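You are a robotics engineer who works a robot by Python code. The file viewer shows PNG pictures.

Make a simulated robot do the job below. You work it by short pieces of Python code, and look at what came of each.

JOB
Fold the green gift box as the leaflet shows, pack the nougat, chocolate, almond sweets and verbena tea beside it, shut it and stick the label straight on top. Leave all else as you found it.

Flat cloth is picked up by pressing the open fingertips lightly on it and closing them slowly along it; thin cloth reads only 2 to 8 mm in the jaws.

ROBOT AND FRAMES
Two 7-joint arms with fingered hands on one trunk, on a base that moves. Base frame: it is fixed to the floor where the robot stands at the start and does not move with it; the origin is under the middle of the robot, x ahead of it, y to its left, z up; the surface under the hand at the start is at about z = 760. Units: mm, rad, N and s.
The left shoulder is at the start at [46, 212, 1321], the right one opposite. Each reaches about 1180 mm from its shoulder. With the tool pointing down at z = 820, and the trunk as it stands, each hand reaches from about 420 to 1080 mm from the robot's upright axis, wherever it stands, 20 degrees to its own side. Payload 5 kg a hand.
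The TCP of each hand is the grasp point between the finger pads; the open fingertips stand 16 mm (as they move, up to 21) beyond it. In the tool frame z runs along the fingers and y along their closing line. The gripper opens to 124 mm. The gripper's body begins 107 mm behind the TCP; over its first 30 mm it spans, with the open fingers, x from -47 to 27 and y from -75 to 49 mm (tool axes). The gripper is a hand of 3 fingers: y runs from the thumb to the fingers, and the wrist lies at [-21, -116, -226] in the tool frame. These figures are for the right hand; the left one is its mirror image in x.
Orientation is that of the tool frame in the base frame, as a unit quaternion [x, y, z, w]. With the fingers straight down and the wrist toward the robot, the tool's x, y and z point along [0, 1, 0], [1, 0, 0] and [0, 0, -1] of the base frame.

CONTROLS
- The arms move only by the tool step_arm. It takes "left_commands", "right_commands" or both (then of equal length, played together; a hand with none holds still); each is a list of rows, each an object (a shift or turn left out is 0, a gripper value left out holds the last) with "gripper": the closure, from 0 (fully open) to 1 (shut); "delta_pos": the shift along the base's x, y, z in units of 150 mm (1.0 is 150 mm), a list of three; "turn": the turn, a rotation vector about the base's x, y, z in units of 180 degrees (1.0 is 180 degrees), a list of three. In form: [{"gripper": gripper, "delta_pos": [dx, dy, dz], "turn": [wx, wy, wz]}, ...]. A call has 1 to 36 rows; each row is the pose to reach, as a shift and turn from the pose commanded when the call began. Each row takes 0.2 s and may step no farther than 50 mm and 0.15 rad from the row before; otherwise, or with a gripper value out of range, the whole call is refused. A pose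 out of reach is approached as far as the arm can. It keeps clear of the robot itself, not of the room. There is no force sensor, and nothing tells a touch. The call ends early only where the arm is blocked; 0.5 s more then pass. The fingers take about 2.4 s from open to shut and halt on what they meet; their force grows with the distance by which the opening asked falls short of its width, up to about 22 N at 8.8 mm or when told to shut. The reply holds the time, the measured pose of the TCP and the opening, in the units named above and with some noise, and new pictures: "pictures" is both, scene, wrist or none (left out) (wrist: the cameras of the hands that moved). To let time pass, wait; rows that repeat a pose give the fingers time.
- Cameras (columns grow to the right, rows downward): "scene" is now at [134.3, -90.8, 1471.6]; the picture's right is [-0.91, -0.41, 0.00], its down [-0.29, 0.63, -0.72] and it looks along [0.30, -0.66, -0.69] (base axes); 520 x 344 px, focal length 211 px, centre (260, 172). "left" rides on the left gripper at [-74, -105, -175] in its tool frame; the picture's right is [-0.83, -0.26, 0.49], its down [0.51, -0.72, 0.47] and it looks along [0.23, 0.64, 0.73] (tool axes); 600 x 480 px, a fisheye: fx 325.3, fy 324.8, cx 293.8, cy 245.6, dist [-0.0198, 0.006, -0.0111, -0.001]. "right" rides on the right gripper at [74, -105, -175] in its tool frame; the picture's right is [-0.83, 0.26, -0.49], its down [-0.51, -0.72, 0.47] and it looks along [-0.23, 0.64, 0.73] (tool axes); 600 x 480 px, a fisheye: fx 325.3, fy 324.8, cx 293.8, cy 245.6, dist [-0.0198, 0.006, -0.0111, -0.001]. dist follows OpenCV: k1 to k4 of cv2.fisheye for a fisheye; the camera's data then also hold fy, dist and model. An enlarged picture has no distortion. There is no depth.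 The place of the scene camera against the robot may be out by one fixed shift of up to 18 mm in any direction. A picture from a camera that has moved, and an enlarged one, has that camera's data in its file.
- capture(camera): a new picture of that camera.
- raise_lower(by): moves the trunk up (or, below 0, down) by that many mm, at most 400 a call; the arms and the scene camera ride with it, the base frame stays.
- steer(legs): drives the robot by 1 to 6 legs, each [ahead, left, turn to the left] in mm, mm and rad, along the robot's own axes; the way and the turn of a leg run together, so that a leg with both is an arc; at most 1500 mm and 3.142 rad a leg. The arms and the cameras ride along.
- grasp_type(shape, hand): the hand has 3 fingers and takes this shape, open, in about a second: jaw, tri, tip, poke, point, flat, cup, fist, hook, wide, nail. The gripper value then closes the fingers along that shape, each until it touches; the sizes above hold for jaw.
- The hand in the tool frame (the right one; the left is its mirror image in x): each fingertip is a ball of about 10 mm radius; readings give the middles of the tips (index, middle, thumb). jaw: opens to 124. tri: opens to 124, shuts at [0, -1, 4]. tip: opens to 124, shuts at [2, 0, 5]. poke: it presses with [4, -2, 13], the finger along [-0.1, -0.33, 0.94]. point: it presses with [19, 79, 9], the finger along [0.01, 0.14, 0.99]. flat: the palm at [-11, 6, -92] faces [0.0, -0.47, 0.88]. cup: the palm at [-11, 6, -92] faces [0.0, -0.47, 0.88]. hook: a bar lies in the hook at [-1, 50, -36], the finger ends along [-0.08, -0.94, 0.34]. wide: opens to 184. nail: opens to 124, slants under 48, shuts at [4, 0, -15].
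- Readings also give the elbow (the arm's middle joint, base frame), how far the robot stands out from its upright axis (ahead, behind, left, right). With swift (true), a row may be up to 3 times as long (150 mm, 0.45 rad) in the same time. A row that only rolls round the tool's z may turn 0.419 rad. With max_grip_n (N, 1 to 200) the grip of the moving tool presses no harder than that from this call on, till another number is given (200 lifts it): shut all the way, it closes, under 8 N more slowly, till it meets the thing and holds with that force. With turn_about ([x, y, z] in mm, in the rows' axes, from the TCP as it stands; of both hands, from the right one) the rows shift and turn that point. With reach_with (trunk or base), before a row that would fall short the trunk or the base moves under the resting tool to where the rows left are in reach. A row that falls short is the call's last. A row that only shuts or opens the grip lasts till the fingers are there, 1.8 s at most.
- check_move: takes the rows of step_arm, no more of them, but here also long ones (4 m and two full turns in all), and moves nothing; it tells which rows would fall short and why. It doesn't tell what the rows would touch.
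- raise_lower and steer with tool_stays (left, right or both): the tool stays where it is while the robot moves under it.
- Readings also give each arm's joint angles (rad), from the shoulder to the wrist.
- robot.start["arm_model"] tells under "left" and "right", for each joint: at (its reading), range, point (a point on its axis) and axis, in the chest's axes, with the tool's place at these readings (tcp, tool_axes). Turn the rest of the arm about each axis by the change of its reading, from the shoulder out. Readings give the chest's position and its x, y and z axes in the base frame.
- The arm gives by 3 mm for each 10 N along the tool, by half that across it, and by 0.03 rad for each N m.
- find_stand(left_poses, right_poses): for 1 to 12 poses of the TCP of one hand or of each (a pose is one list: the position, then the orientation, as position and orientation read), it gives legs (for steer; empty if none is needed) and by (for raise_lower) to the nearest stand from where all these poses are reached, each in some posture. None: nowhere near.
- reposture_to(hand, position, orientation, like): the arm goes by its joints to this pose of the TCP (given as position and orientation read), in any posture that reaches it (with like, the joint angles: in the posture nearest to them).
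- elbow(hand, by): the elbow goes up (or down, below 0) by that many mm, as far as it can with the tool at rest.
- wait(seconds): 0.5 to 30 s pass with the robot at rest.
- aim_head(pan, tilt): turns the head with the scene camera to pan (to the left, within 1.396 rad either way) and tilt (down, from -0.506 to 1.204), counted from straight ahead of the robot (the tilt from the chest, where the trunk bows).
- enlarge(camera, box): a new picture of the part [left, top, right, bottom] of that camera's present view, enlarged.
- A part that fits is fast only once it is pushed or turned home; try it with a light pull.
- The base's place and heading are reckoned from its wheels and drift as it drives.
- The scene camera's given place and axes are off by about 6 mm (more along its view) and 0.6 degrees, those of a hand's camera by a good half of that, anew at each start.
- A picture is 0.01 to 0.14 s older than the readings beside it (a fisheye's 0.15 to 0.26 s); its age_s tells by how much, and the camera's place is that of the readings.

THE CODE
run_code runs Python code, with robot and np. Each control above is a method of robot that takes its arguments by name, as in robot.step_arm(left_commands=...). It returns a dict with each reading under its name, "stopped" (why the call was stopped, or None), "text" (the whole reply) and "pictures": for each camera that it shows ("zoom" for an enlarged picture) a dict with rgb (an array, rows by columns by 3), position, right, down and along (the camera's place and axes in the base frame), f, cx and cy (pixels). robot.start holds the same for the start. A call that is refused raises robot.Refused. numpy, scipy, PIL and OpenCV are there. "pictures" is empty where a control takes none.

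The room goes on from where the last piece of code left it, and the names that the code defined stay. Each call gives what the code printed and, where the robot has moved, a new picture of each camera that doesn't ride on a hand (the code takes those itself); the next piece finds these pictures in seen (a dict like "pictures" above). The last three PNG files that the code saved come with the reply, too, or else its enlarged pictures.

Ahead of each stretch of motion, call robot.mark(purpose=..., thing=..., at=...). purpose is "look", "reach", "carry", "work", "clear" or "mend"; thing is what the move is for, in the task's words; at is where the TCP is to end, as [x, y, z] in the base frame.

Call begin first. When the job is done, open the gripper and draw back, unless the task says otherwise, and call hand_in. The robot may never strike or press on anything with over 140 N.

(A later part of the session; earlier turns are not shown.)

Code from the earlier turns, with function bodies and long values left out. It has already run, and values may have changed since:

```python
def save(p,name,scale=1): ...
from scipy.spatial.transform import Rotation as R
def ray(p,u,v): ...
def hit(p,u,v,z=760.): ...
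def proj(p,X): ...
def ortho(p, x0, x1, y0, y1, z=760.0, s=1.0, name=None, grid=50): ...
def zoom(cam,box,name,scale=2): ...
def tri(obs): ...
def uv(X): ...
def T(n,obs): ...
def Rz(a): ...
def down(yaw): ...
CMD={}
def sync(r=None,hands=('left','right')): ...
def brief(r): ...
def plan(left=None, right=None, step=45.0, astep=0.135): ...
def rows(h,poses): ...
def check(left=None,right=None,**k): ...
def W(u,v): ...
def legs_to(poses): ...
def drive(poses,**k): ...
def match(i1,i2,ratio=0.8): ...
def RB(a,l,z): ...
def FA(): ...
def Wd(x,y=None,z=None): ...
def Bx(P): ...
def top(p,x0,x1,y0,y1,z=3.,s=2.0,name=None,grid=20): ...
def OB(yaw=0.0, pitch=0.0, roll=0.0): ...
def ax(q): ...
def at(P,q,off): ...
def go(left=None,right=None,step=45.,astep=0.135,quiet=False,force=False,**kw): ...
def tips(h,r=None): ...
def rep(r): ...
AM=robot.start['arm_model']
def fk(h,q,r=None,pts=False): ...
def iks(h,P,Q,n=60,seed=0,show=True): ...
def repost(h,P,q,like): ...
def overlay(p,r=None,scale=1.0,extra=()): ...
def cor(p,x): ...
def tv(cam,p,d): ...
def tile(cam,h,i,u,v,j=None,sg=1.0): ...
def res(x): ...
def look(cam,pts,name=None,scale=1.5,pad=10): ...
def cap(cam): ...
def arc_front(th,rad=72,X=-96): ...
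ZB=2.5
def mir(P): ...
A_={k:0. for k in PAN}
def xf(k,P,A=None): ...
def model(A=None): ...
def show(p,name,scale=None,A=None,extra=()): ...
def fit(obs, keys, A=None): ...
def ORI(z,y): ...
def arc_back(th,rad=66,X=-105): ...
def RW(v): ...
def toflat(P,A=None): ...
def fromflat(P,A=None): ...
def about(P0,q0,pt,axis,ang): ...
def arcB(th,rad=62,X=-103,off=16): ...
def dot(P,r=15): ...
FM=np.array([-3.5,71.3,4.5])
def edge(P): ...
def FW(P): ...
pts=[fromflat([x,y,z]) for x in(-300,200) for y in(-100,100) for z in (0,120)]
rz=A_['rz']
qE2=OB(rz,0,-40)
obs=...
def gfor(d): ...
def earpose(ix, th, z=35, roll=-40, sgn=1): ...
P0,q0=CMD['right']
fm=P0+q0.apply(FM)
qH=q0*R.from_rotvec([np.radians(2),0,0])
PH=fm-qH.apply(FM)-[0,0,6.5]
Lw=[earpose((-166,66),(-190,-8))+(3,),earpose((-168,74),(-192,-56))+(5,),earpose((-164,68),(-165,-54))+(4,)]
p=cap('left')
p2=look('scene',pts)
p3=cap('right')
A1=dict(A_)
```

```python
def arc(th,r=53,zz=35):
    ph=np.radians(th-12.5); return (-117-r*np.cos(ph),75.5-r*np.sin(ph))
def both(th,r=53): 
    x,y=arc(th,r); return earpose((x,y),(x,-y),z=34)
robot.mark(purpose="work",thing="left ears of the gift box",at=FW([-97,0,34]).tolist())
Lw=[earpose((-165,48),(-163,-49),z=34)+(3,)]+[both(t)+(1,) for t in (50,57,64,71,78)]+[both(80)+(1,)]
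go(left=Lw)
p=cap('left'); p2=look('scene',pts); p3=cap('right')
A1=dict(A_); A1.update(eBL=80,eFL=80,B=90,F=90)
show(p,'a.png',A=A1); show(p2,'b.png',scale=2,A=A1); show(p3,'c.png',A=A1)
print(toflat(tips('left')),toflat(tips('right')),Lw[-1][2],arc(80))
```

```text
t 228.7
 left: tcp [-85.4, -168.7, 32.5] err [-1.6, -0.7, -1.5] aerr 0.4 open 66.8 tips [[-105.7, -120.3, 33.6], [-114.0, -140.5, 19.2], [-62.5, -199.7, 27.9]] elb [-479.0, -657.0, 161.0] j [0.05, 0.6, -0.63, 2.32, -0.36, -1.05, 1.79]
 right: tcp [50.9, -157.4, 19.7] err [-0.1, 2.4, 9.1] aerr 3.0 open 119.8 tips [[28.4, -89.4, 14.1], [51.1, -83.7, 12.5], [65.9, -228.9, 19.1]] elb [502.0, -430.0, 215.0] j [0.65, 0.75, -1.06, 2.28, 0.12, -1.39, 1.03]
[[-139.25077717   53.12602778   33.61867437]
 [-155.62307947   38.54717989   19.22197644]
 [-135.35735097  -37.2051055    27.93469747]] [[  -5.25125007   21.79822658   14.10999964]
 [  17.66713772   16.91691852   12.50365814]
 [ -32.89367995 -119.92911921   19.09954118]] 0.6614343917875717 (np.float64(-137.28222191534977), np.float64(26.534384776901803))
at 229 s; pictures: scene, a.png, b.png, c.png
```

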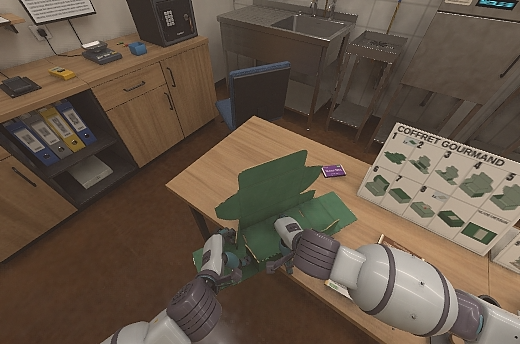

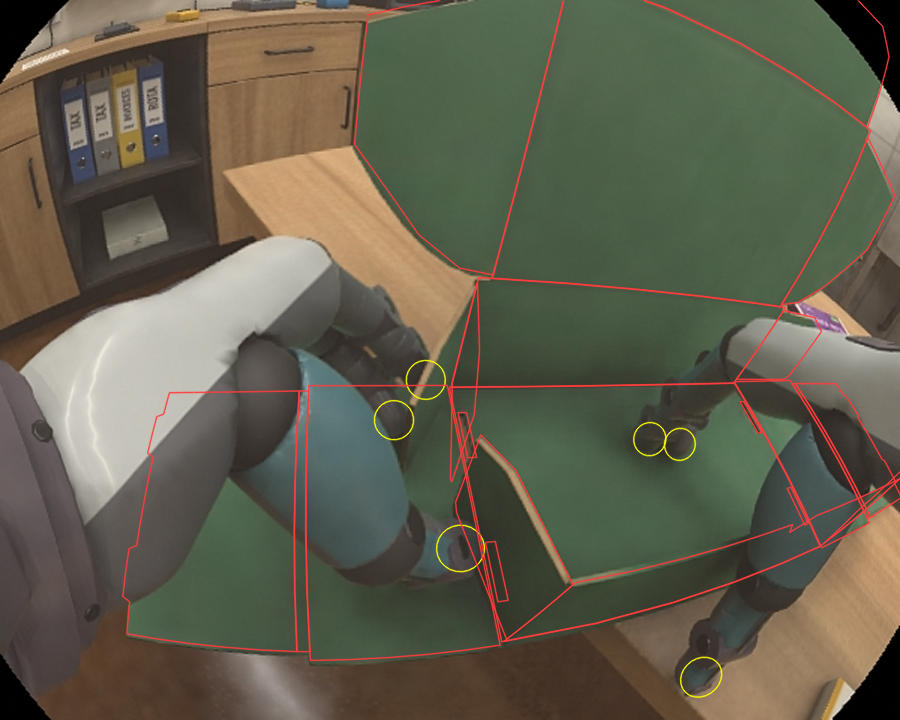

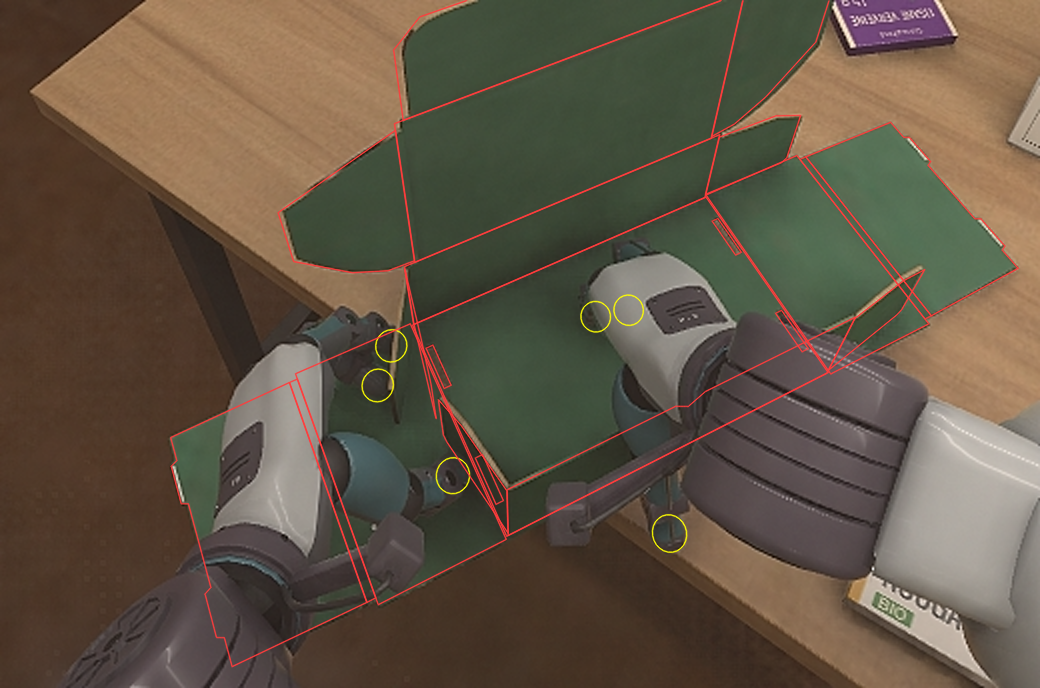

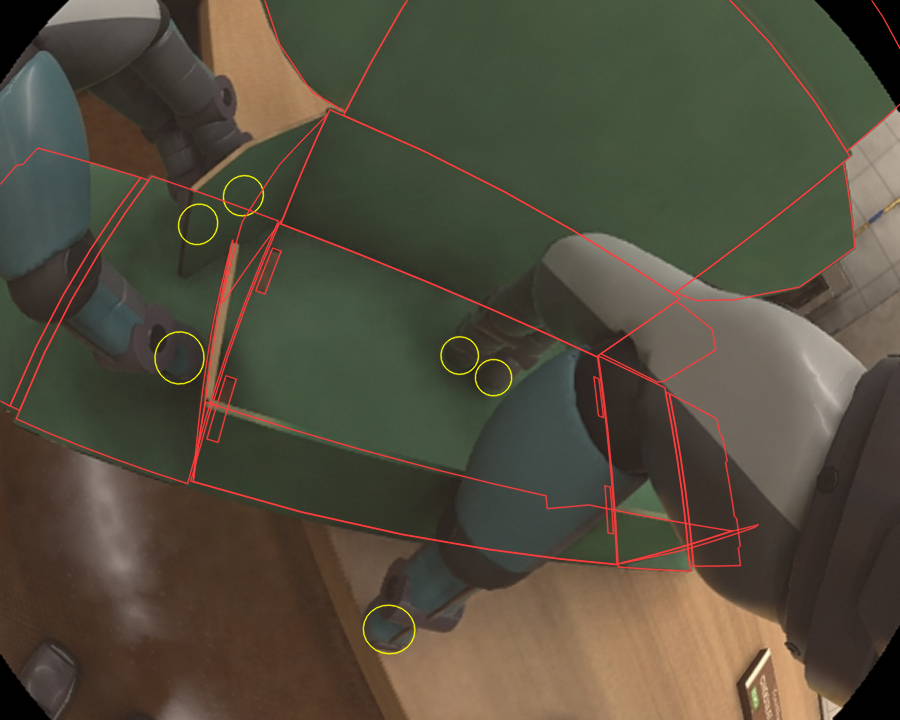

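```python
def fv(d): return FW(d)-FW([0,0,0])
P0,q0=CMD['left'][:2]
go(left=[(P0+fv([8,-6,0]),q0,0.66,2),(P0+fv([17,-9,0]),q0,0.66,2)])
p=cap('left'); p2=look('scene',pts); p3=cap('right')
A1=dict(A_); A1.update(eBL=95,eFL=100,B=90,F=90)
show(p,'a.png',A=A1); show(p2,'b.png',scale=2,A=A1); show(p3,'c.png',A=A1)
print(toflat(tips('left')),toflat(tips('right')))
```

```text
t 230.0
 left: tcp [-65.2, -171.6, 33.8] err [-0.6, -3.0, -0.2] aerr 0.5 open 43.8 tips [[-78.9, -135.4, 36.5], [-87.5, -153.7, 21.6], [-52.3, -188.7, 32.7]] elb [-457.0, -658.0, 147.0] j [0.06, 0.55, -0.65, 2.31, -0.39, -1.07, 1.77]
 right: tcp [50.9, -157.4, 19.8] err [-0.1, 2.4, 9.2] aerr 3.0 open 122.1 tips [[28.4, -89.4, 14.2], [51.1, -83.7, 12.6], [65.9, -228.9, 19.2]] elb [502.0, -430.0, 215.0] j [0.65, 0.75, -1.06, 2.28, 0.12, -1.39, 1.03]
[[-121.80582574   27.66923788   36.52432559]
 [-137.56157549   15.10368218   21.55625424]
 [-121.35715372  -31.85376549   32.72159453]] [[  -5.25125007   21.79822658   14.20999964]
 [  17.66713772   16.91691852   12.60365814]
 [ -32.89367995 -119.92911921   19.19954118]]
at 230 s; pictures: scene, a.png, b.png, c.png
```

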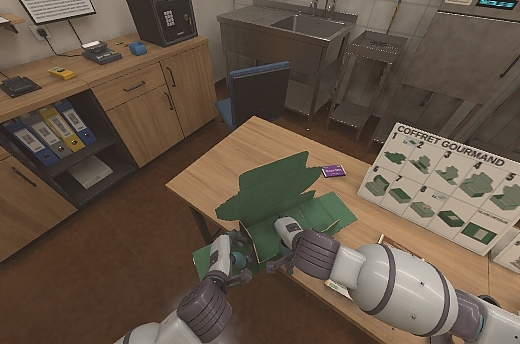

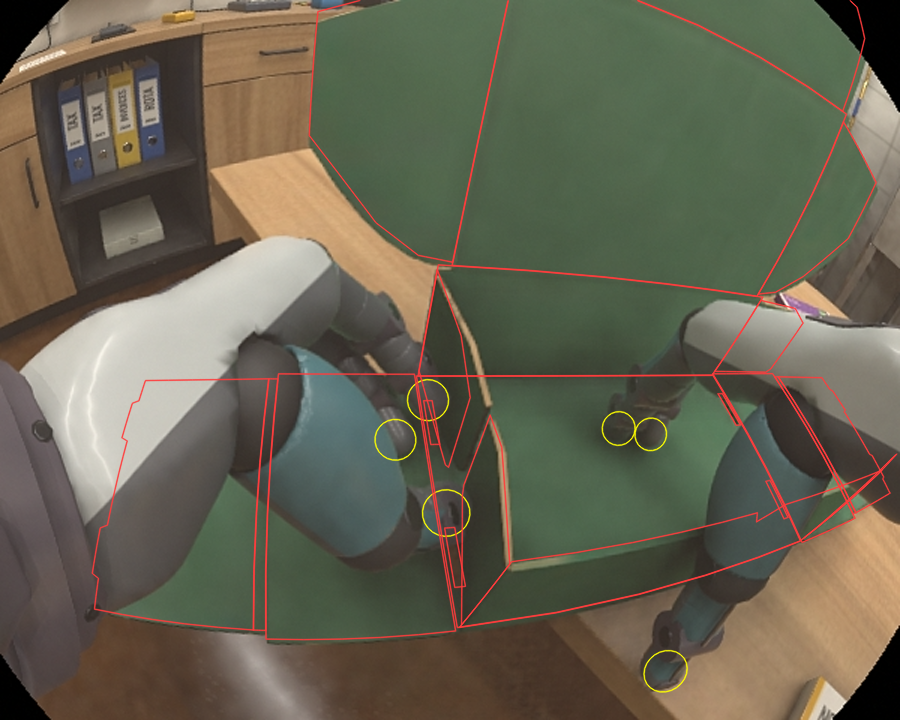

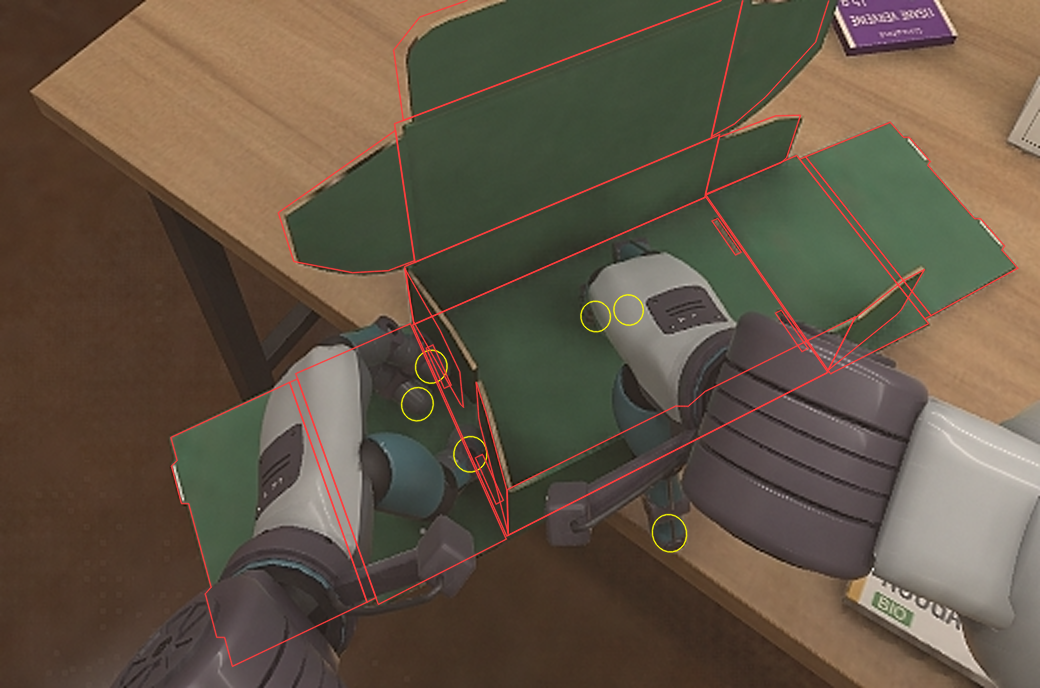

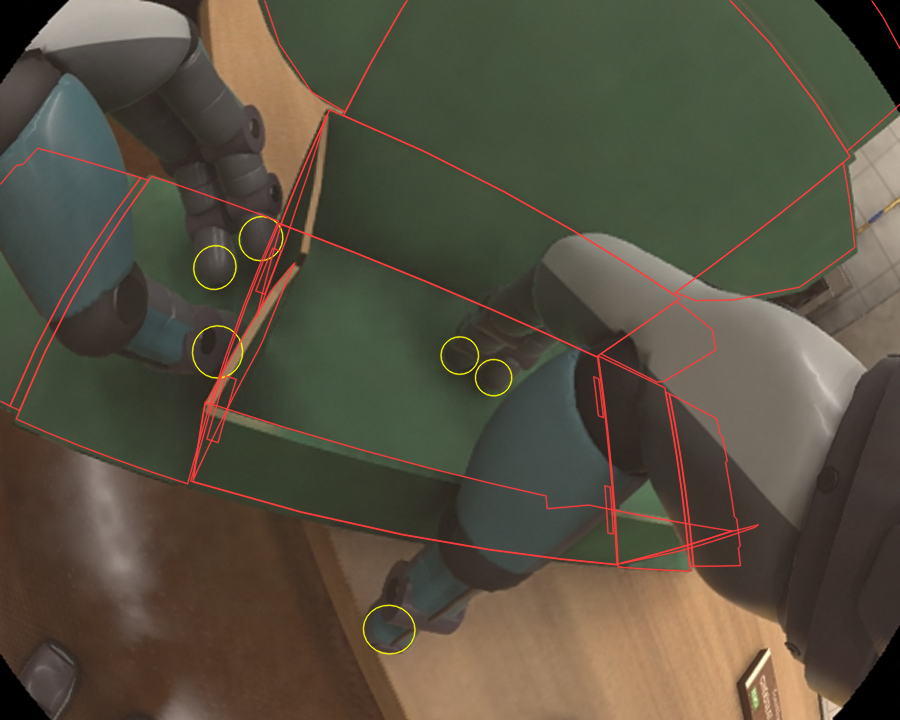

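```python
P0,q0=CMD['left'][:2]
go(left=[(P0+fv([18,1,0]),q0,0.66,3)],quiet=True)
p0=cap('right'); print(toflat(tips('left')))
go(left=[(P0+fv([-10,2,0]),q0,0.66,2),(P0+fv([-65,-15,3]),q0,0.5,3)])
p=cap('left'); p2=look('scene',pts); p3=cap('right')
A1=dict(A_); A1.update(eBL=88,eFL=88,B=89,F=89)
show(p,'a.png',A=A1); show(p2,'b.png',scale=2,A=A1); show(p3,'c.png',A=A1)
print(toflat(tips('left')),toflat(tips('right')))
```

```text
[[-102.21067922   28.24964819   35.63510282]
 [-119.47361671   20.16178837   21.76291795]
 [-102.52432545  -34.27726775   31.30077379]]
t 234.2
 left: tcp [-116.4, -213.1, 36.8] err [0.0, -2.4, -0.2] aerr 0.2 open 60.6 tips [[-130.5, -175.0, 38.0], [-145.7, -185.2, 23.7], [-92.6, -246.7, 35.0]] elb [-514.0, -698.0, 196.0] j [-0.08, 0.69, -0.58, 2.39, -0.39, -1.0, 1.85]
 right: tcp [50.7, -157.3, 19.6] err [-0.3, 2.5, 9.0] aerr 2.9 open 115.5 tips [[27.9, -89.5, 13.9], [52.4, -84.3, 13.8], [65.1, -227.5, 19.2]] elb [502.0, -430.0, 215.0] j [0.65, 0.75, -1.06, 2.28, 0.12, -1.39, 1.03]
[[-185.58034313   14.83498956   38.00934689]
 [-203.67899568   12.38818482   23.68377806]
 [-183.10350394  -66.17927416   34.99366438]] [[  -5.71618076   21.96063019   13.87958539]
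 [  18.52862037   15.85838003   13.83309771]
 [ -33.0599522  -118.34674764   19.18032965]]
at 236 s; pictures: scene, a.png, b.png, c.png
```

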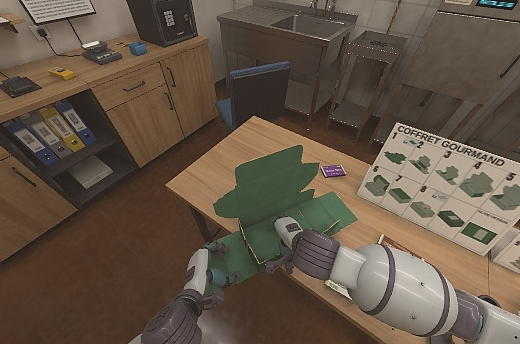

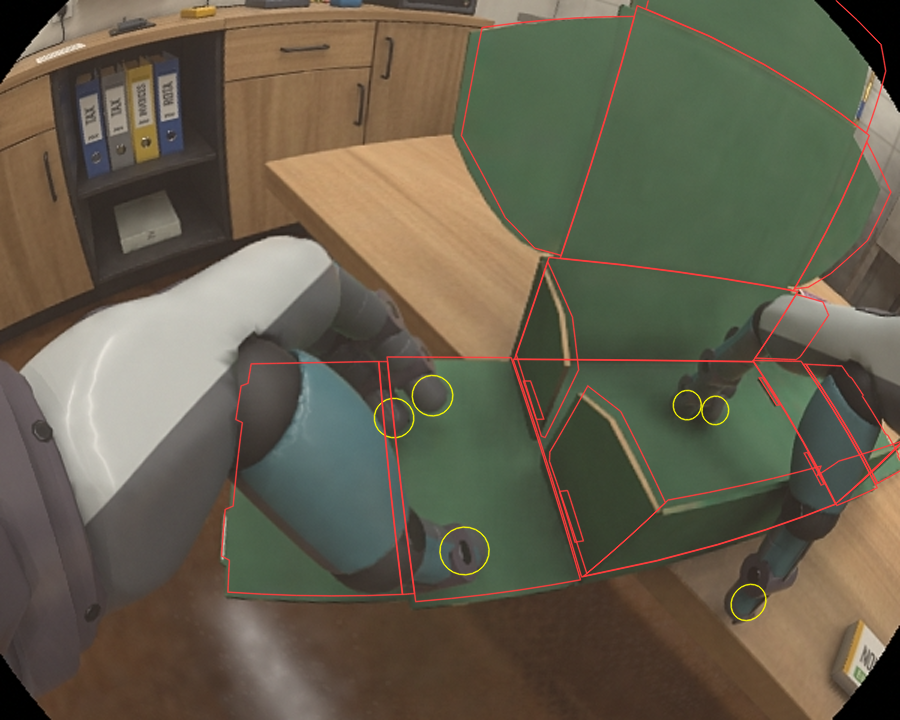

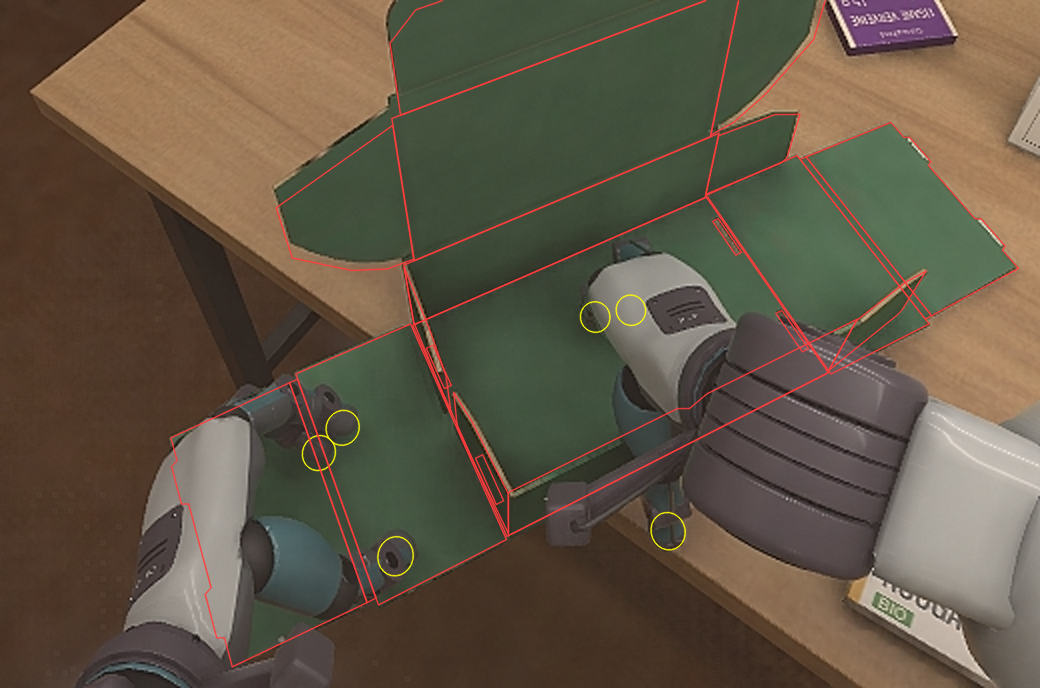

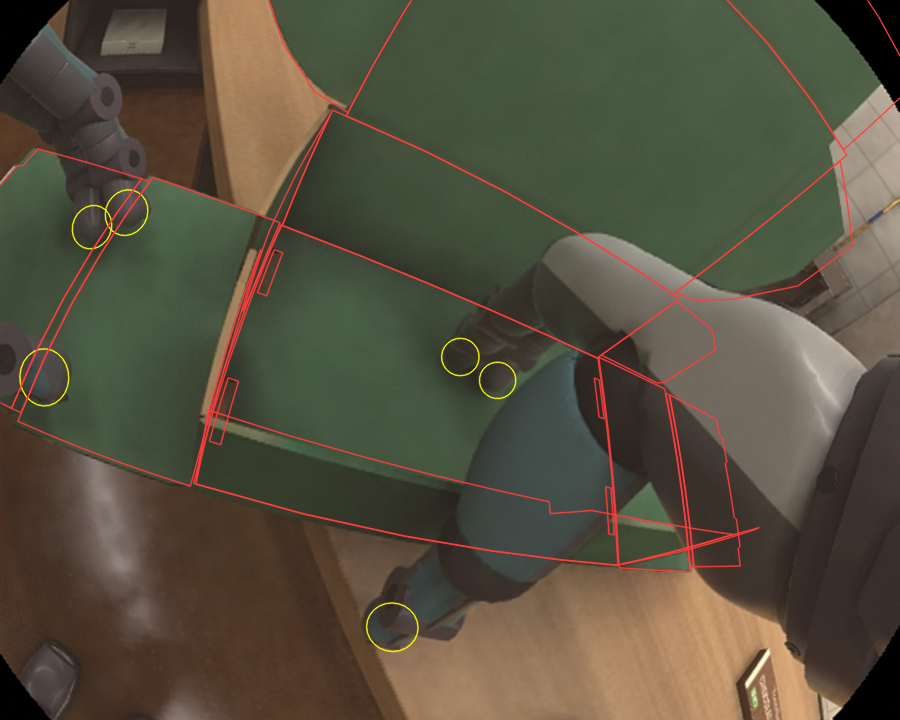

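```python
fit([(p2,2,(513,496),'F',(-117,-157)),(p,1.5,(664,512),'F',(-117,-157)),(p3,1.5,(206,420),'F',(-117,-157))],['F'],A1)
fit([(p2,2,(403,263),'B',(-117,156)),(p,1.5,(543,258),'B',(-117,156)),(p3,1.5,(330,107),'B',(-117,156))],['B'],A1)
fit([(p2,2,(391,97),'lid',(-110,304)),(p,1.5,(634,0),'lid',(-110,304))],['lid'],A1)
fit([(p2,2,(275,189),'dL',(-181,274)),(p,1.5,(470,32),'dL',(-181,274)),(p,1.5,(454,135),'dL',(-181,222)),(p2,2,(287,244),'dL',(-181,222))],['dL','lid'],A1)
fit([(p2,2,(455,395),'eFL',(-187.6,-139.5)),(p,1.5,(582,395),'eFL',(-187.6,-139.5)),(p3,1.5,(250,251),'eFL',(-187.6,-139.5))],['eFL'],A1)
fit([(p2,2,(440,373),'eBL',(-188,138)),(p,1.5,(567,364),'eBL',(-188,138))],['eBL'],A1)
A_.update(A1)
print(toflat(xf('dL',[(-181,222),(-150,180),(-128,162)])).round(1))
show(p,'a.png'); show(p2,'b.png',scale=2)
print(FM, ZB)
for j in robot.start['arm_model']['left']['joints'] if 'joints' in robot.start['arm_model']['left'] else []: print(j)
```

```text
{'F': 86.7} res [1.7 2.9 0.5]
{'B': 88.0} res [0.3 3.1 1.5]
{'lid': -2.3} res [5.5 4.2]
{'dL': 0.9, 'lid': -1.7} res [3.3 4.3 3.1 0.6]
{'eFL': 85.8} res [2.6 4.4 1.7]
{'eBL': 84.6} res [2.  1.8]
[[-181.    81.3  148.9]
 [-150.    79.1  106.9]
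 [-128.    78.3   89. ]]
[-3.5 71.3  4.5] 2.5
at 236 s; pictures: a.png, b.png
```

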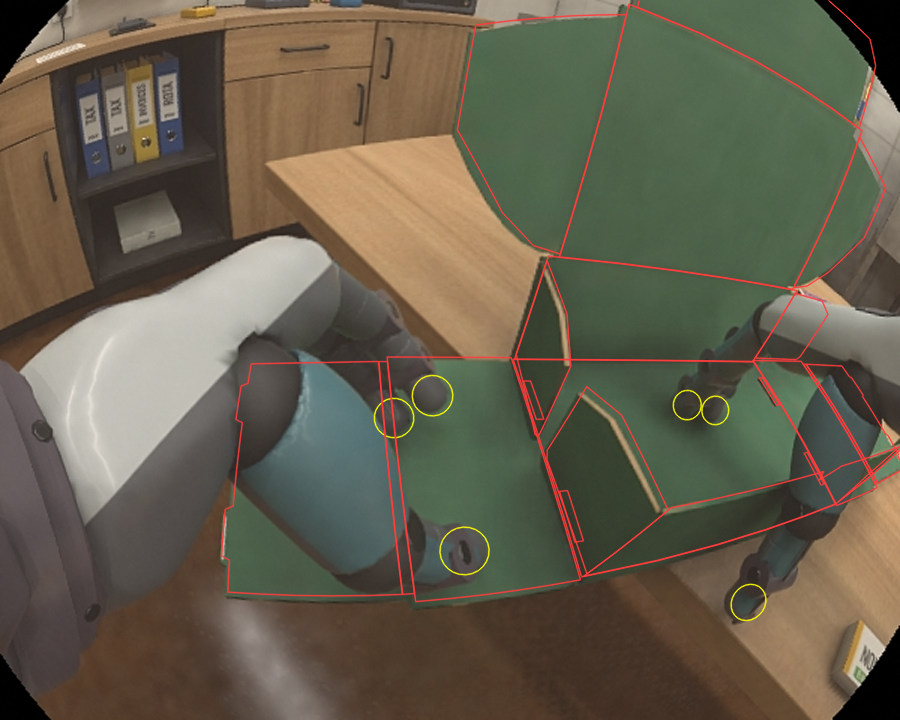

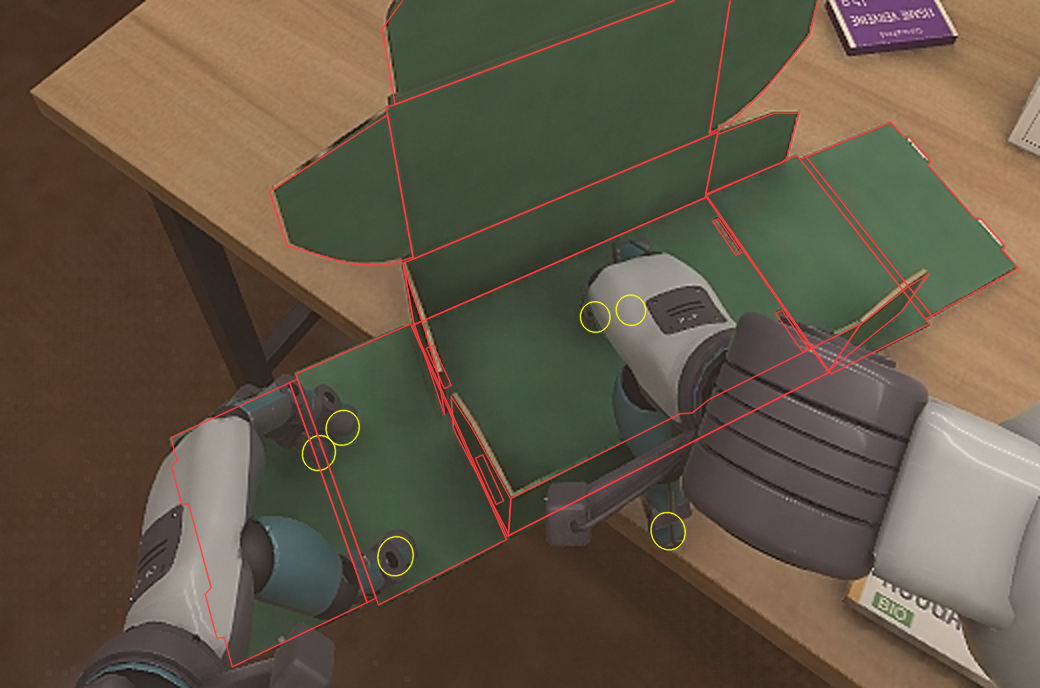

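```python
from scipy.spatial.transform import Slerp
def ee(b): b=np.radians(b); return np.array([np.cos(b),np.sin(b)])
def ball(th,ph,a=55.):
    b=th+ph; n=np.array([np.sin(np.radians(b)),-np.cos(np.radians(b))])
    return np.array([119,2.5])+82*ee(th)+5.5*ee(th+ph/2)+a*ee(b)+11.5*n
def IX(g,sg=-1): return np.array([8.8*sg,70-67*g,4.])
rz=A_['rz']
K0=OB(rz,0,-62); K2=OB(rz-90,18,0); sl=Slerp([0,1],R.concatenate([K0,K2]))
def wp(sz,Y,q,g,n=1): return (at(fromflat([-sz[0],Y,sz[1]]),q,IX(g)),q,g,n)
g0=0.35
appr=[wp((300,30,)[:1]+(38,),30,OB(rz,0,-55),g0),wp((318,0),32,K0,g0),wp((300,-22),35,K0,g0),wp((262,-32),35,K0,g0)]
kf=[(0,0),(8,8),(17,16),(26,22),(36,28),(47,28),(58,28),(69,28),(80,28),(90,28),(90,44),(90,60),(90,75)]
st1=[]
for th,ph in kf:
    t=np.clip((th+ph-16)/140,0,1); st1.append(wp(ball(th,ph),35-44*t,sl(t),g0))
    print(th,ph,ball(th,ph).round(),toflat(Bx(st1[-1][0]+st1[-1][1].apply([0,-47,2]))).round())
qH=OB(rz+10,-4.5); 
hold=[(CMD['right'][0]+[0,0,22],CMD['right'][1],0.),(at(fromflat([58,8,24]),qH,FM),qH,0.),(at(fromflat([58,8,12]),qH,FM),qH,0.),(at(fromflat([58,8,0.5]),qH,FM),qH,0.,2)]
check(left=appr+st1,right=hold)
print(AM['left']['range'])
```

```text
0 0 [262.  -9.] [-267.  -59.  -16.]
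8 8 [262.  19.] [-268.  -59.   12.]
17 16 [255.  49.] [-275.  -60.   32.]
26 22 [242.  75.] [-276.  -59.   50.]
36 28 [223.  99.] [-270.  -55.   67.]
47 28 [203. 117.] [-258.  -51.   82.]
58 28 [179. 131.] [-242.  -46.   94.]
69 28 [154. 141.] [-224.  -40.  102.]
80 28 [127. 145.] [-203.  -33.  106.]
90 28 [102. 144.] [-183.  -26.  106.]
90 44 [ 87. 137.] [-173.  -15.  102.]
90 60 [ 74. 127.] [-164.   -4.   97.]
90 75 [ 66. 114.] [-155.   -0.   87.]
every row is in reach
left fingertips at the last pose, as now bent (base frame): [[731.0, -926.0, 871.0], [714.0, -941.0, 871.0], [776.0, -990.0, 848.0]]
right fingertips at the last pose, as now bent (base frame): [[642.0, -846.0, 761.0], [624.0, -832.0, 760.0], [727.0, -731.0, 774.0]]
[[-1.15192, 2.96706], [-0.40143, 2.56563], [-2.56563, 2.56563], [0.03491, 2.51327], [-2.86234, 2.86234], [-2.00713, 2.00713], [-3.00197, 3.00197]]
at 238 s; pictures: scene
```

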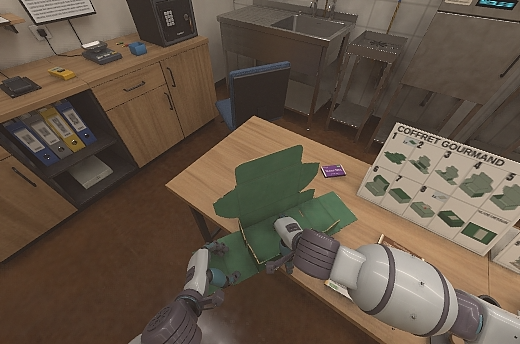

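```python
robot.mark(purpose="reach",thing="left side panel of the gift box",at=appr[-1][0].tolist())
go(left=appr,right=hold)
p=cap('left'); pts=[fromflat([x,y,z]) for x in(-330,200) for y in(-100,100) for z in (0,140)]; p2=look('scene',pts); p3=cap('right')
show(p,'a.png'); show(p2,'b.png',scale=2); show(p3,'c.png')
print(toflat(tips('left')),toflat(tips('right')))
```

```text
t 241.9
 left: tcp [-194.3, -238.3, -39.6] err [0.1, -2.6, -1.7] aerr 0.2 open 76.3 tips [[-208.7, -190.6, -34.8], [-218.6, -195.4, -54.1], [-169.3, -282.9, -41.8]] elb [-495.0, -801.0, 232.0] j [-0.36, 0.62, -0.21, 2.04, -0.56, -0.05, 2.17]
 right: tcp [129.2, -131.5, 20.3] err [-1.0, 1.7, 9.7] aerr 2.7 open 113.1 tips [[80.6, -79.0, 14.3], [101.2, -66.2, 14.4], [171.2, -190.3, 20.3]] elb [581.0, -438.0, 311.0] j [0.75, 1.0, -1.06, 2.21, 0.51, -0.95, 0.57]
[[-262.67055921   35.24442982  -34.79089209]
 [-273.68812417   35.26242007  -54.07334367]
 [-267.94988469  -64.94816962  -41.80956281]] [[  46.22544687    8.20258058   14.29314187]
 [  70.36074503   10.66219688   14.38072248]
 [  78.66265148 -131.59320347   20.25774731]]
at 244 s; pictures: scene, a.png, b.png, c.png
```

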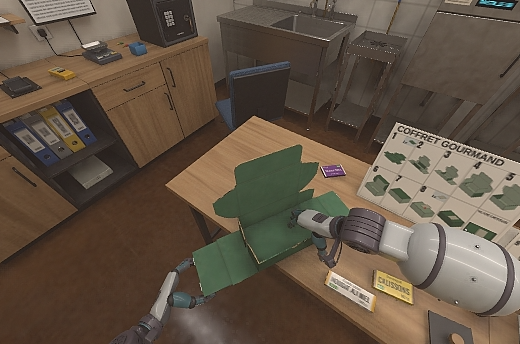

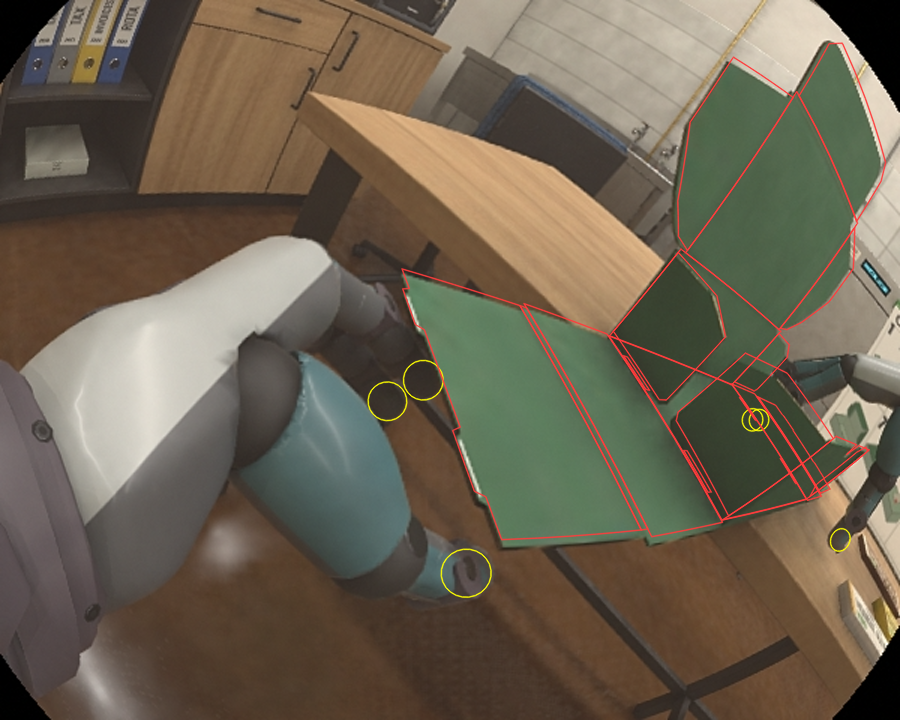

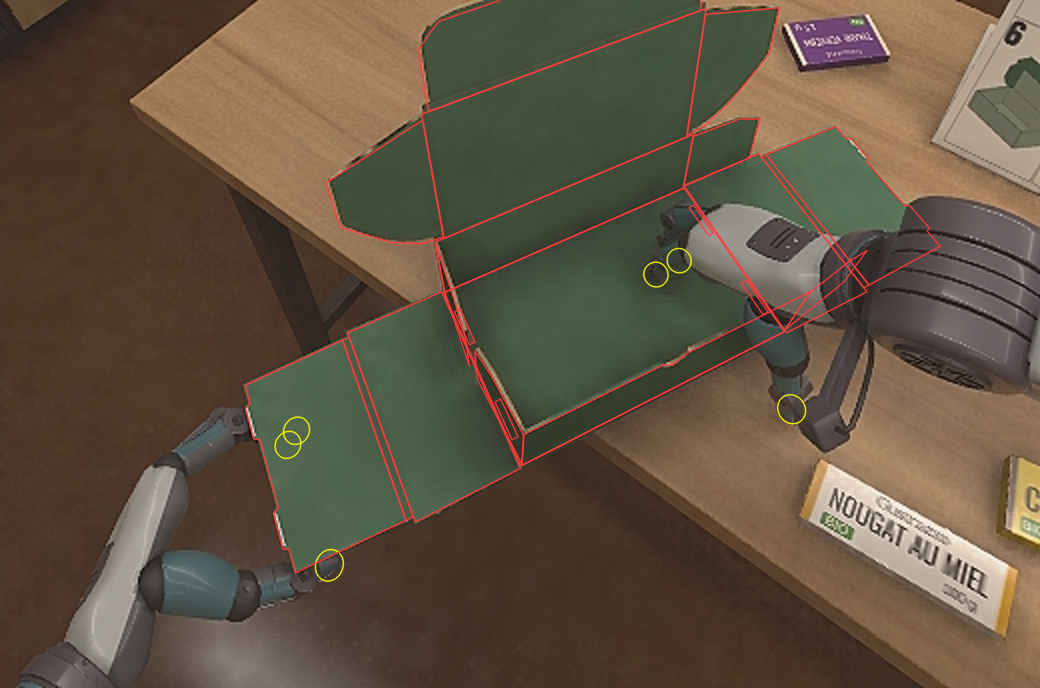

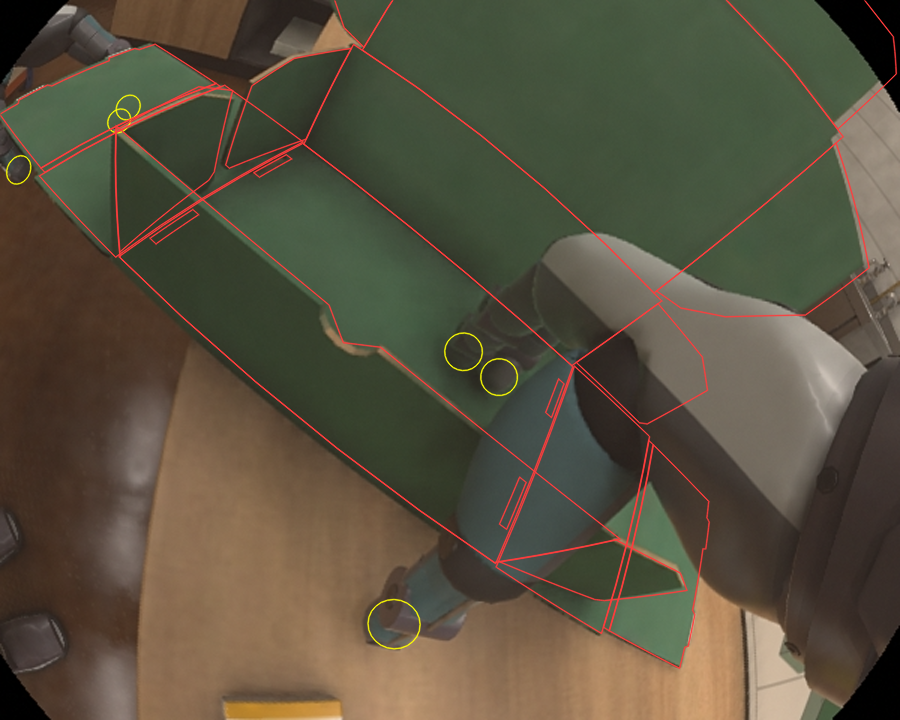

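```python
robot.mark(purpose="work",thing="left side wall of the gift box",at=st1[-1][0].tolist())
go(left=st1[:9])
p=cap('left'); p2=look('scene',pts); p3=cap('right')
A1=dict(A_); A1.update(SL=80,PL=14,IL=14)
show(p,'a.png',A=A1); show(p2,'b.png',scale=2,A=A1); show(p3,'c.png',A=A1)
print(toflat(tips('left')),toflat(tips('right')))
```

```text
t 248.0
 left: tcp [-103.6, -190.9, 124.0] err [0.3, -2.1, -2.0] aerr 0.2 open 81.7 tips [[-71.3, -155.8, 143.9], [-88.3, -143.1, 134.8], [-125.8, -231.4, 99.2]] elb [-667.0, -491.0, 388.0] j [0.71, 1.23, -1.17, 2.36, 0.0, -0.3, 1.3]
 right: tcp [129.0, -131.8, 20.5] err [-1.1, 1.4, 9.9] aerr 2.8 open 115.4 tips [[80.3, -79.4, 14.7], [99.7, -63.9, 12.9], [171.2, -190.4, 20.3]] elb [585.0, -435.0, 311.0] j [0.75, 1.01, -1.05, 2.21, 0.51, -0.95, 0.57]
[[-124.01213158    6.02568034  143.88656585]
 [-133.68364416   25.0024504   134.81771572]
 [-206.16449815  -37.87005684   99.19604198]] [[  45.78065705    8.00350961   14.66535148]
 [  70.04378287   13.33580386   12.89974573]
 [  78.57551076 -131.72362009   20.27220394]]
at 250 s; pictures: scene, a.png, b.png, c.png
```

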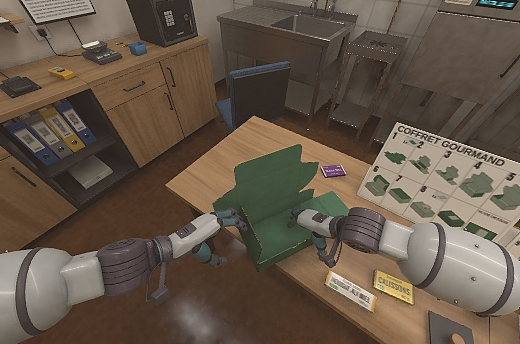

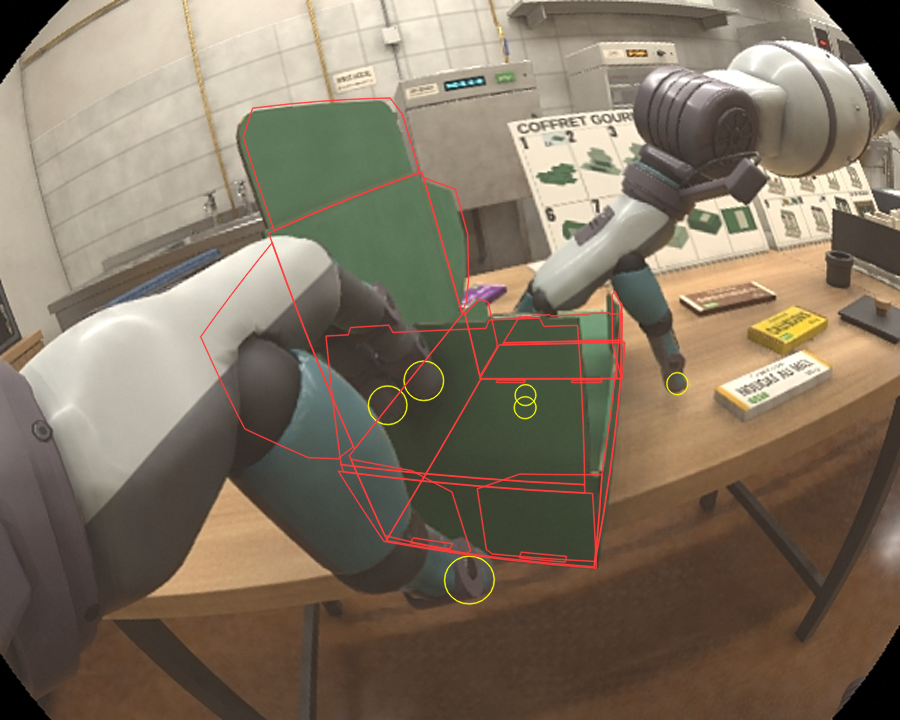

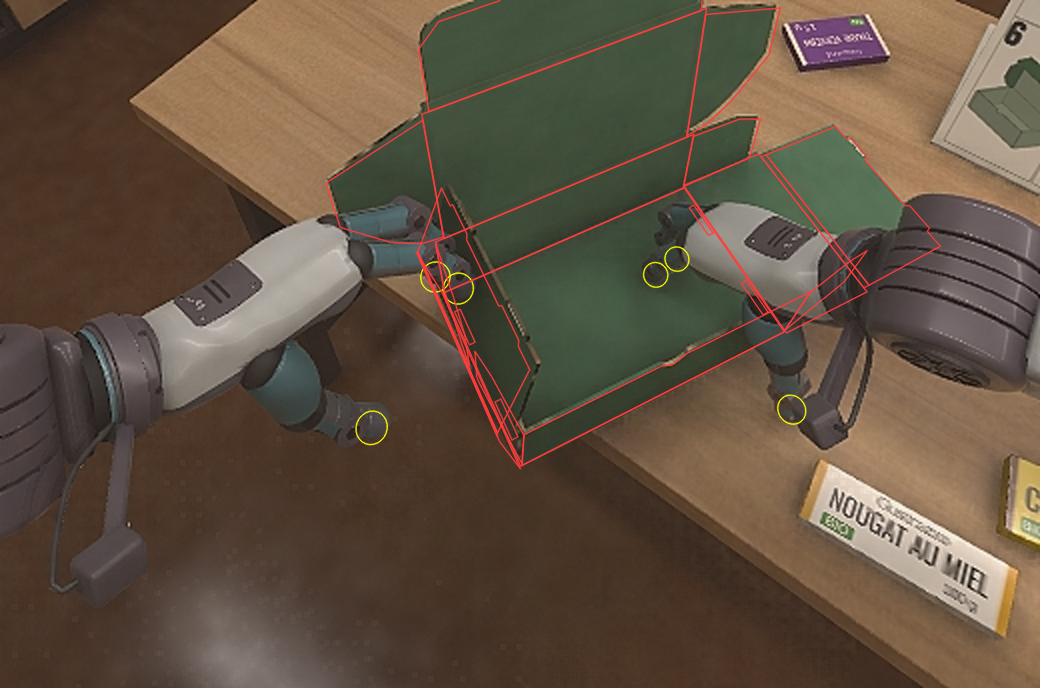

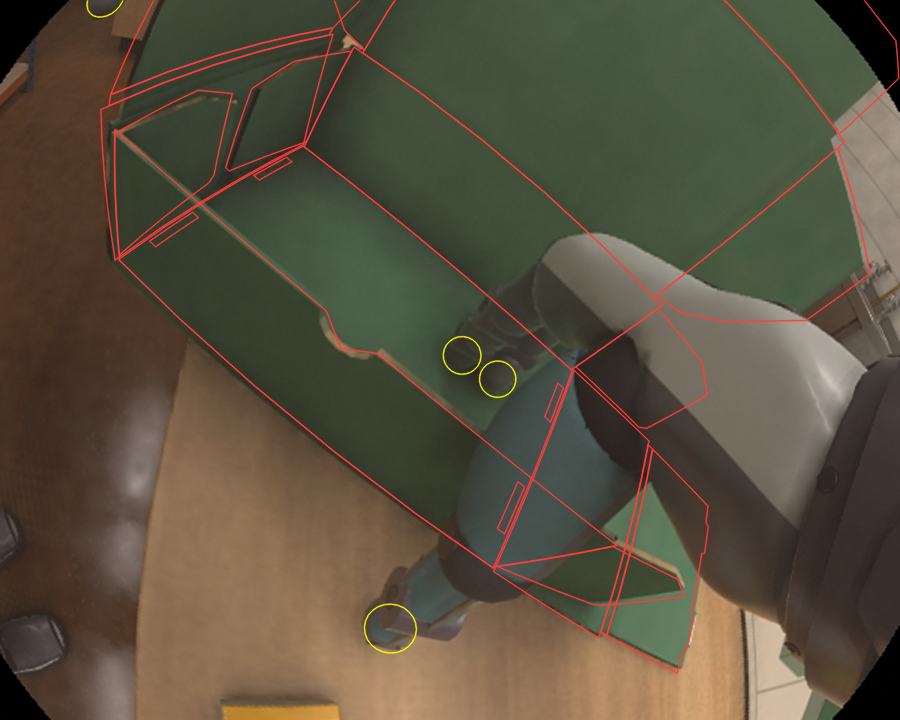

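```python
def wp2(ph,pitch=18,sth=133.,a=55.,n=1):
    b=ball(90,ph,a); g=gfor((sth-b[0])/np.cos(np.radians(pitch))); return wp(b,-9,OB(rz-90,pitch,0),g,n)
for ph in (75,90,105,120,135,150,165,180): print(ph,ball(90,ph).round(),round(wp2(ph)[2],2))
go(left=st1[9:12]+[wp2(75,sth=148),wp2(90,sth=138),wp2(105,n=2)])
p=cap('left'); p2=look('scene',pts); p3=cap('right')
A1=dict(A_); A1.update(SL=90,PL=55,IL=50,eFL=90,eBL=90)
show(p,'a.png',A=A1); show(p2,'b.png',scale=2,A=A1); show(p3,'c.png',A=A1)
print(toflat(tips('left')),toflat(tips('right')))
```

```text
75 [ 66. 114.] 0.52
90 [ 60. 100.] 0.48
105 [59. 85.] 0.47
120 [61. 70.] 0.49
135 [67. 56.] 0.54
150 [76. 44.] 0.61
165 [88. 35.] 0.7
180 [102.  30.] 0.81
t 254.7
 left: tcp [-43.1, -150.9, 77.3] err [0.6, -1.6, 0.7] aerr 0.5 open 66.6 tips [[-1.3, -140.0, 86.4], [-11.3, -118.1, 85.9], [-80.9, -169.4, 60.9]] elb [-615.0, -344.0, 392.0] j [1.28, 1.01, -1.67, 2.22, 0.46, -0.38, 0.54]
 right: tcp [129.0, -131.3, 20.4] err [-1.1, 1.9, 9.8] aerr 2.8 open 115.4 tips [[80.2, -79.0, 14.6], [99.3, -64.0, 13.2], [171.4, -189.8, 20.2]] elb [585.0, -435.0, 311.0] j [0.75, 1.01, -1.05, 2.21, 0.51, -0.95, 0.57]
[[ -54.20573489  -10.53636169   86.35678079]
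 [ -53.53702628   13.56835132   85.93768719]
 [-138.53041206   -1.90068214   60.94942241]] [[  45.9021406     8.4084129    14.56412384]
 [  69.59315907   13.49539277   13.19727358]
 [  78.96025143 -131.25655855   20.17367452]]
at 257 s; pictures: scene, a.png, b.png, c.png
```

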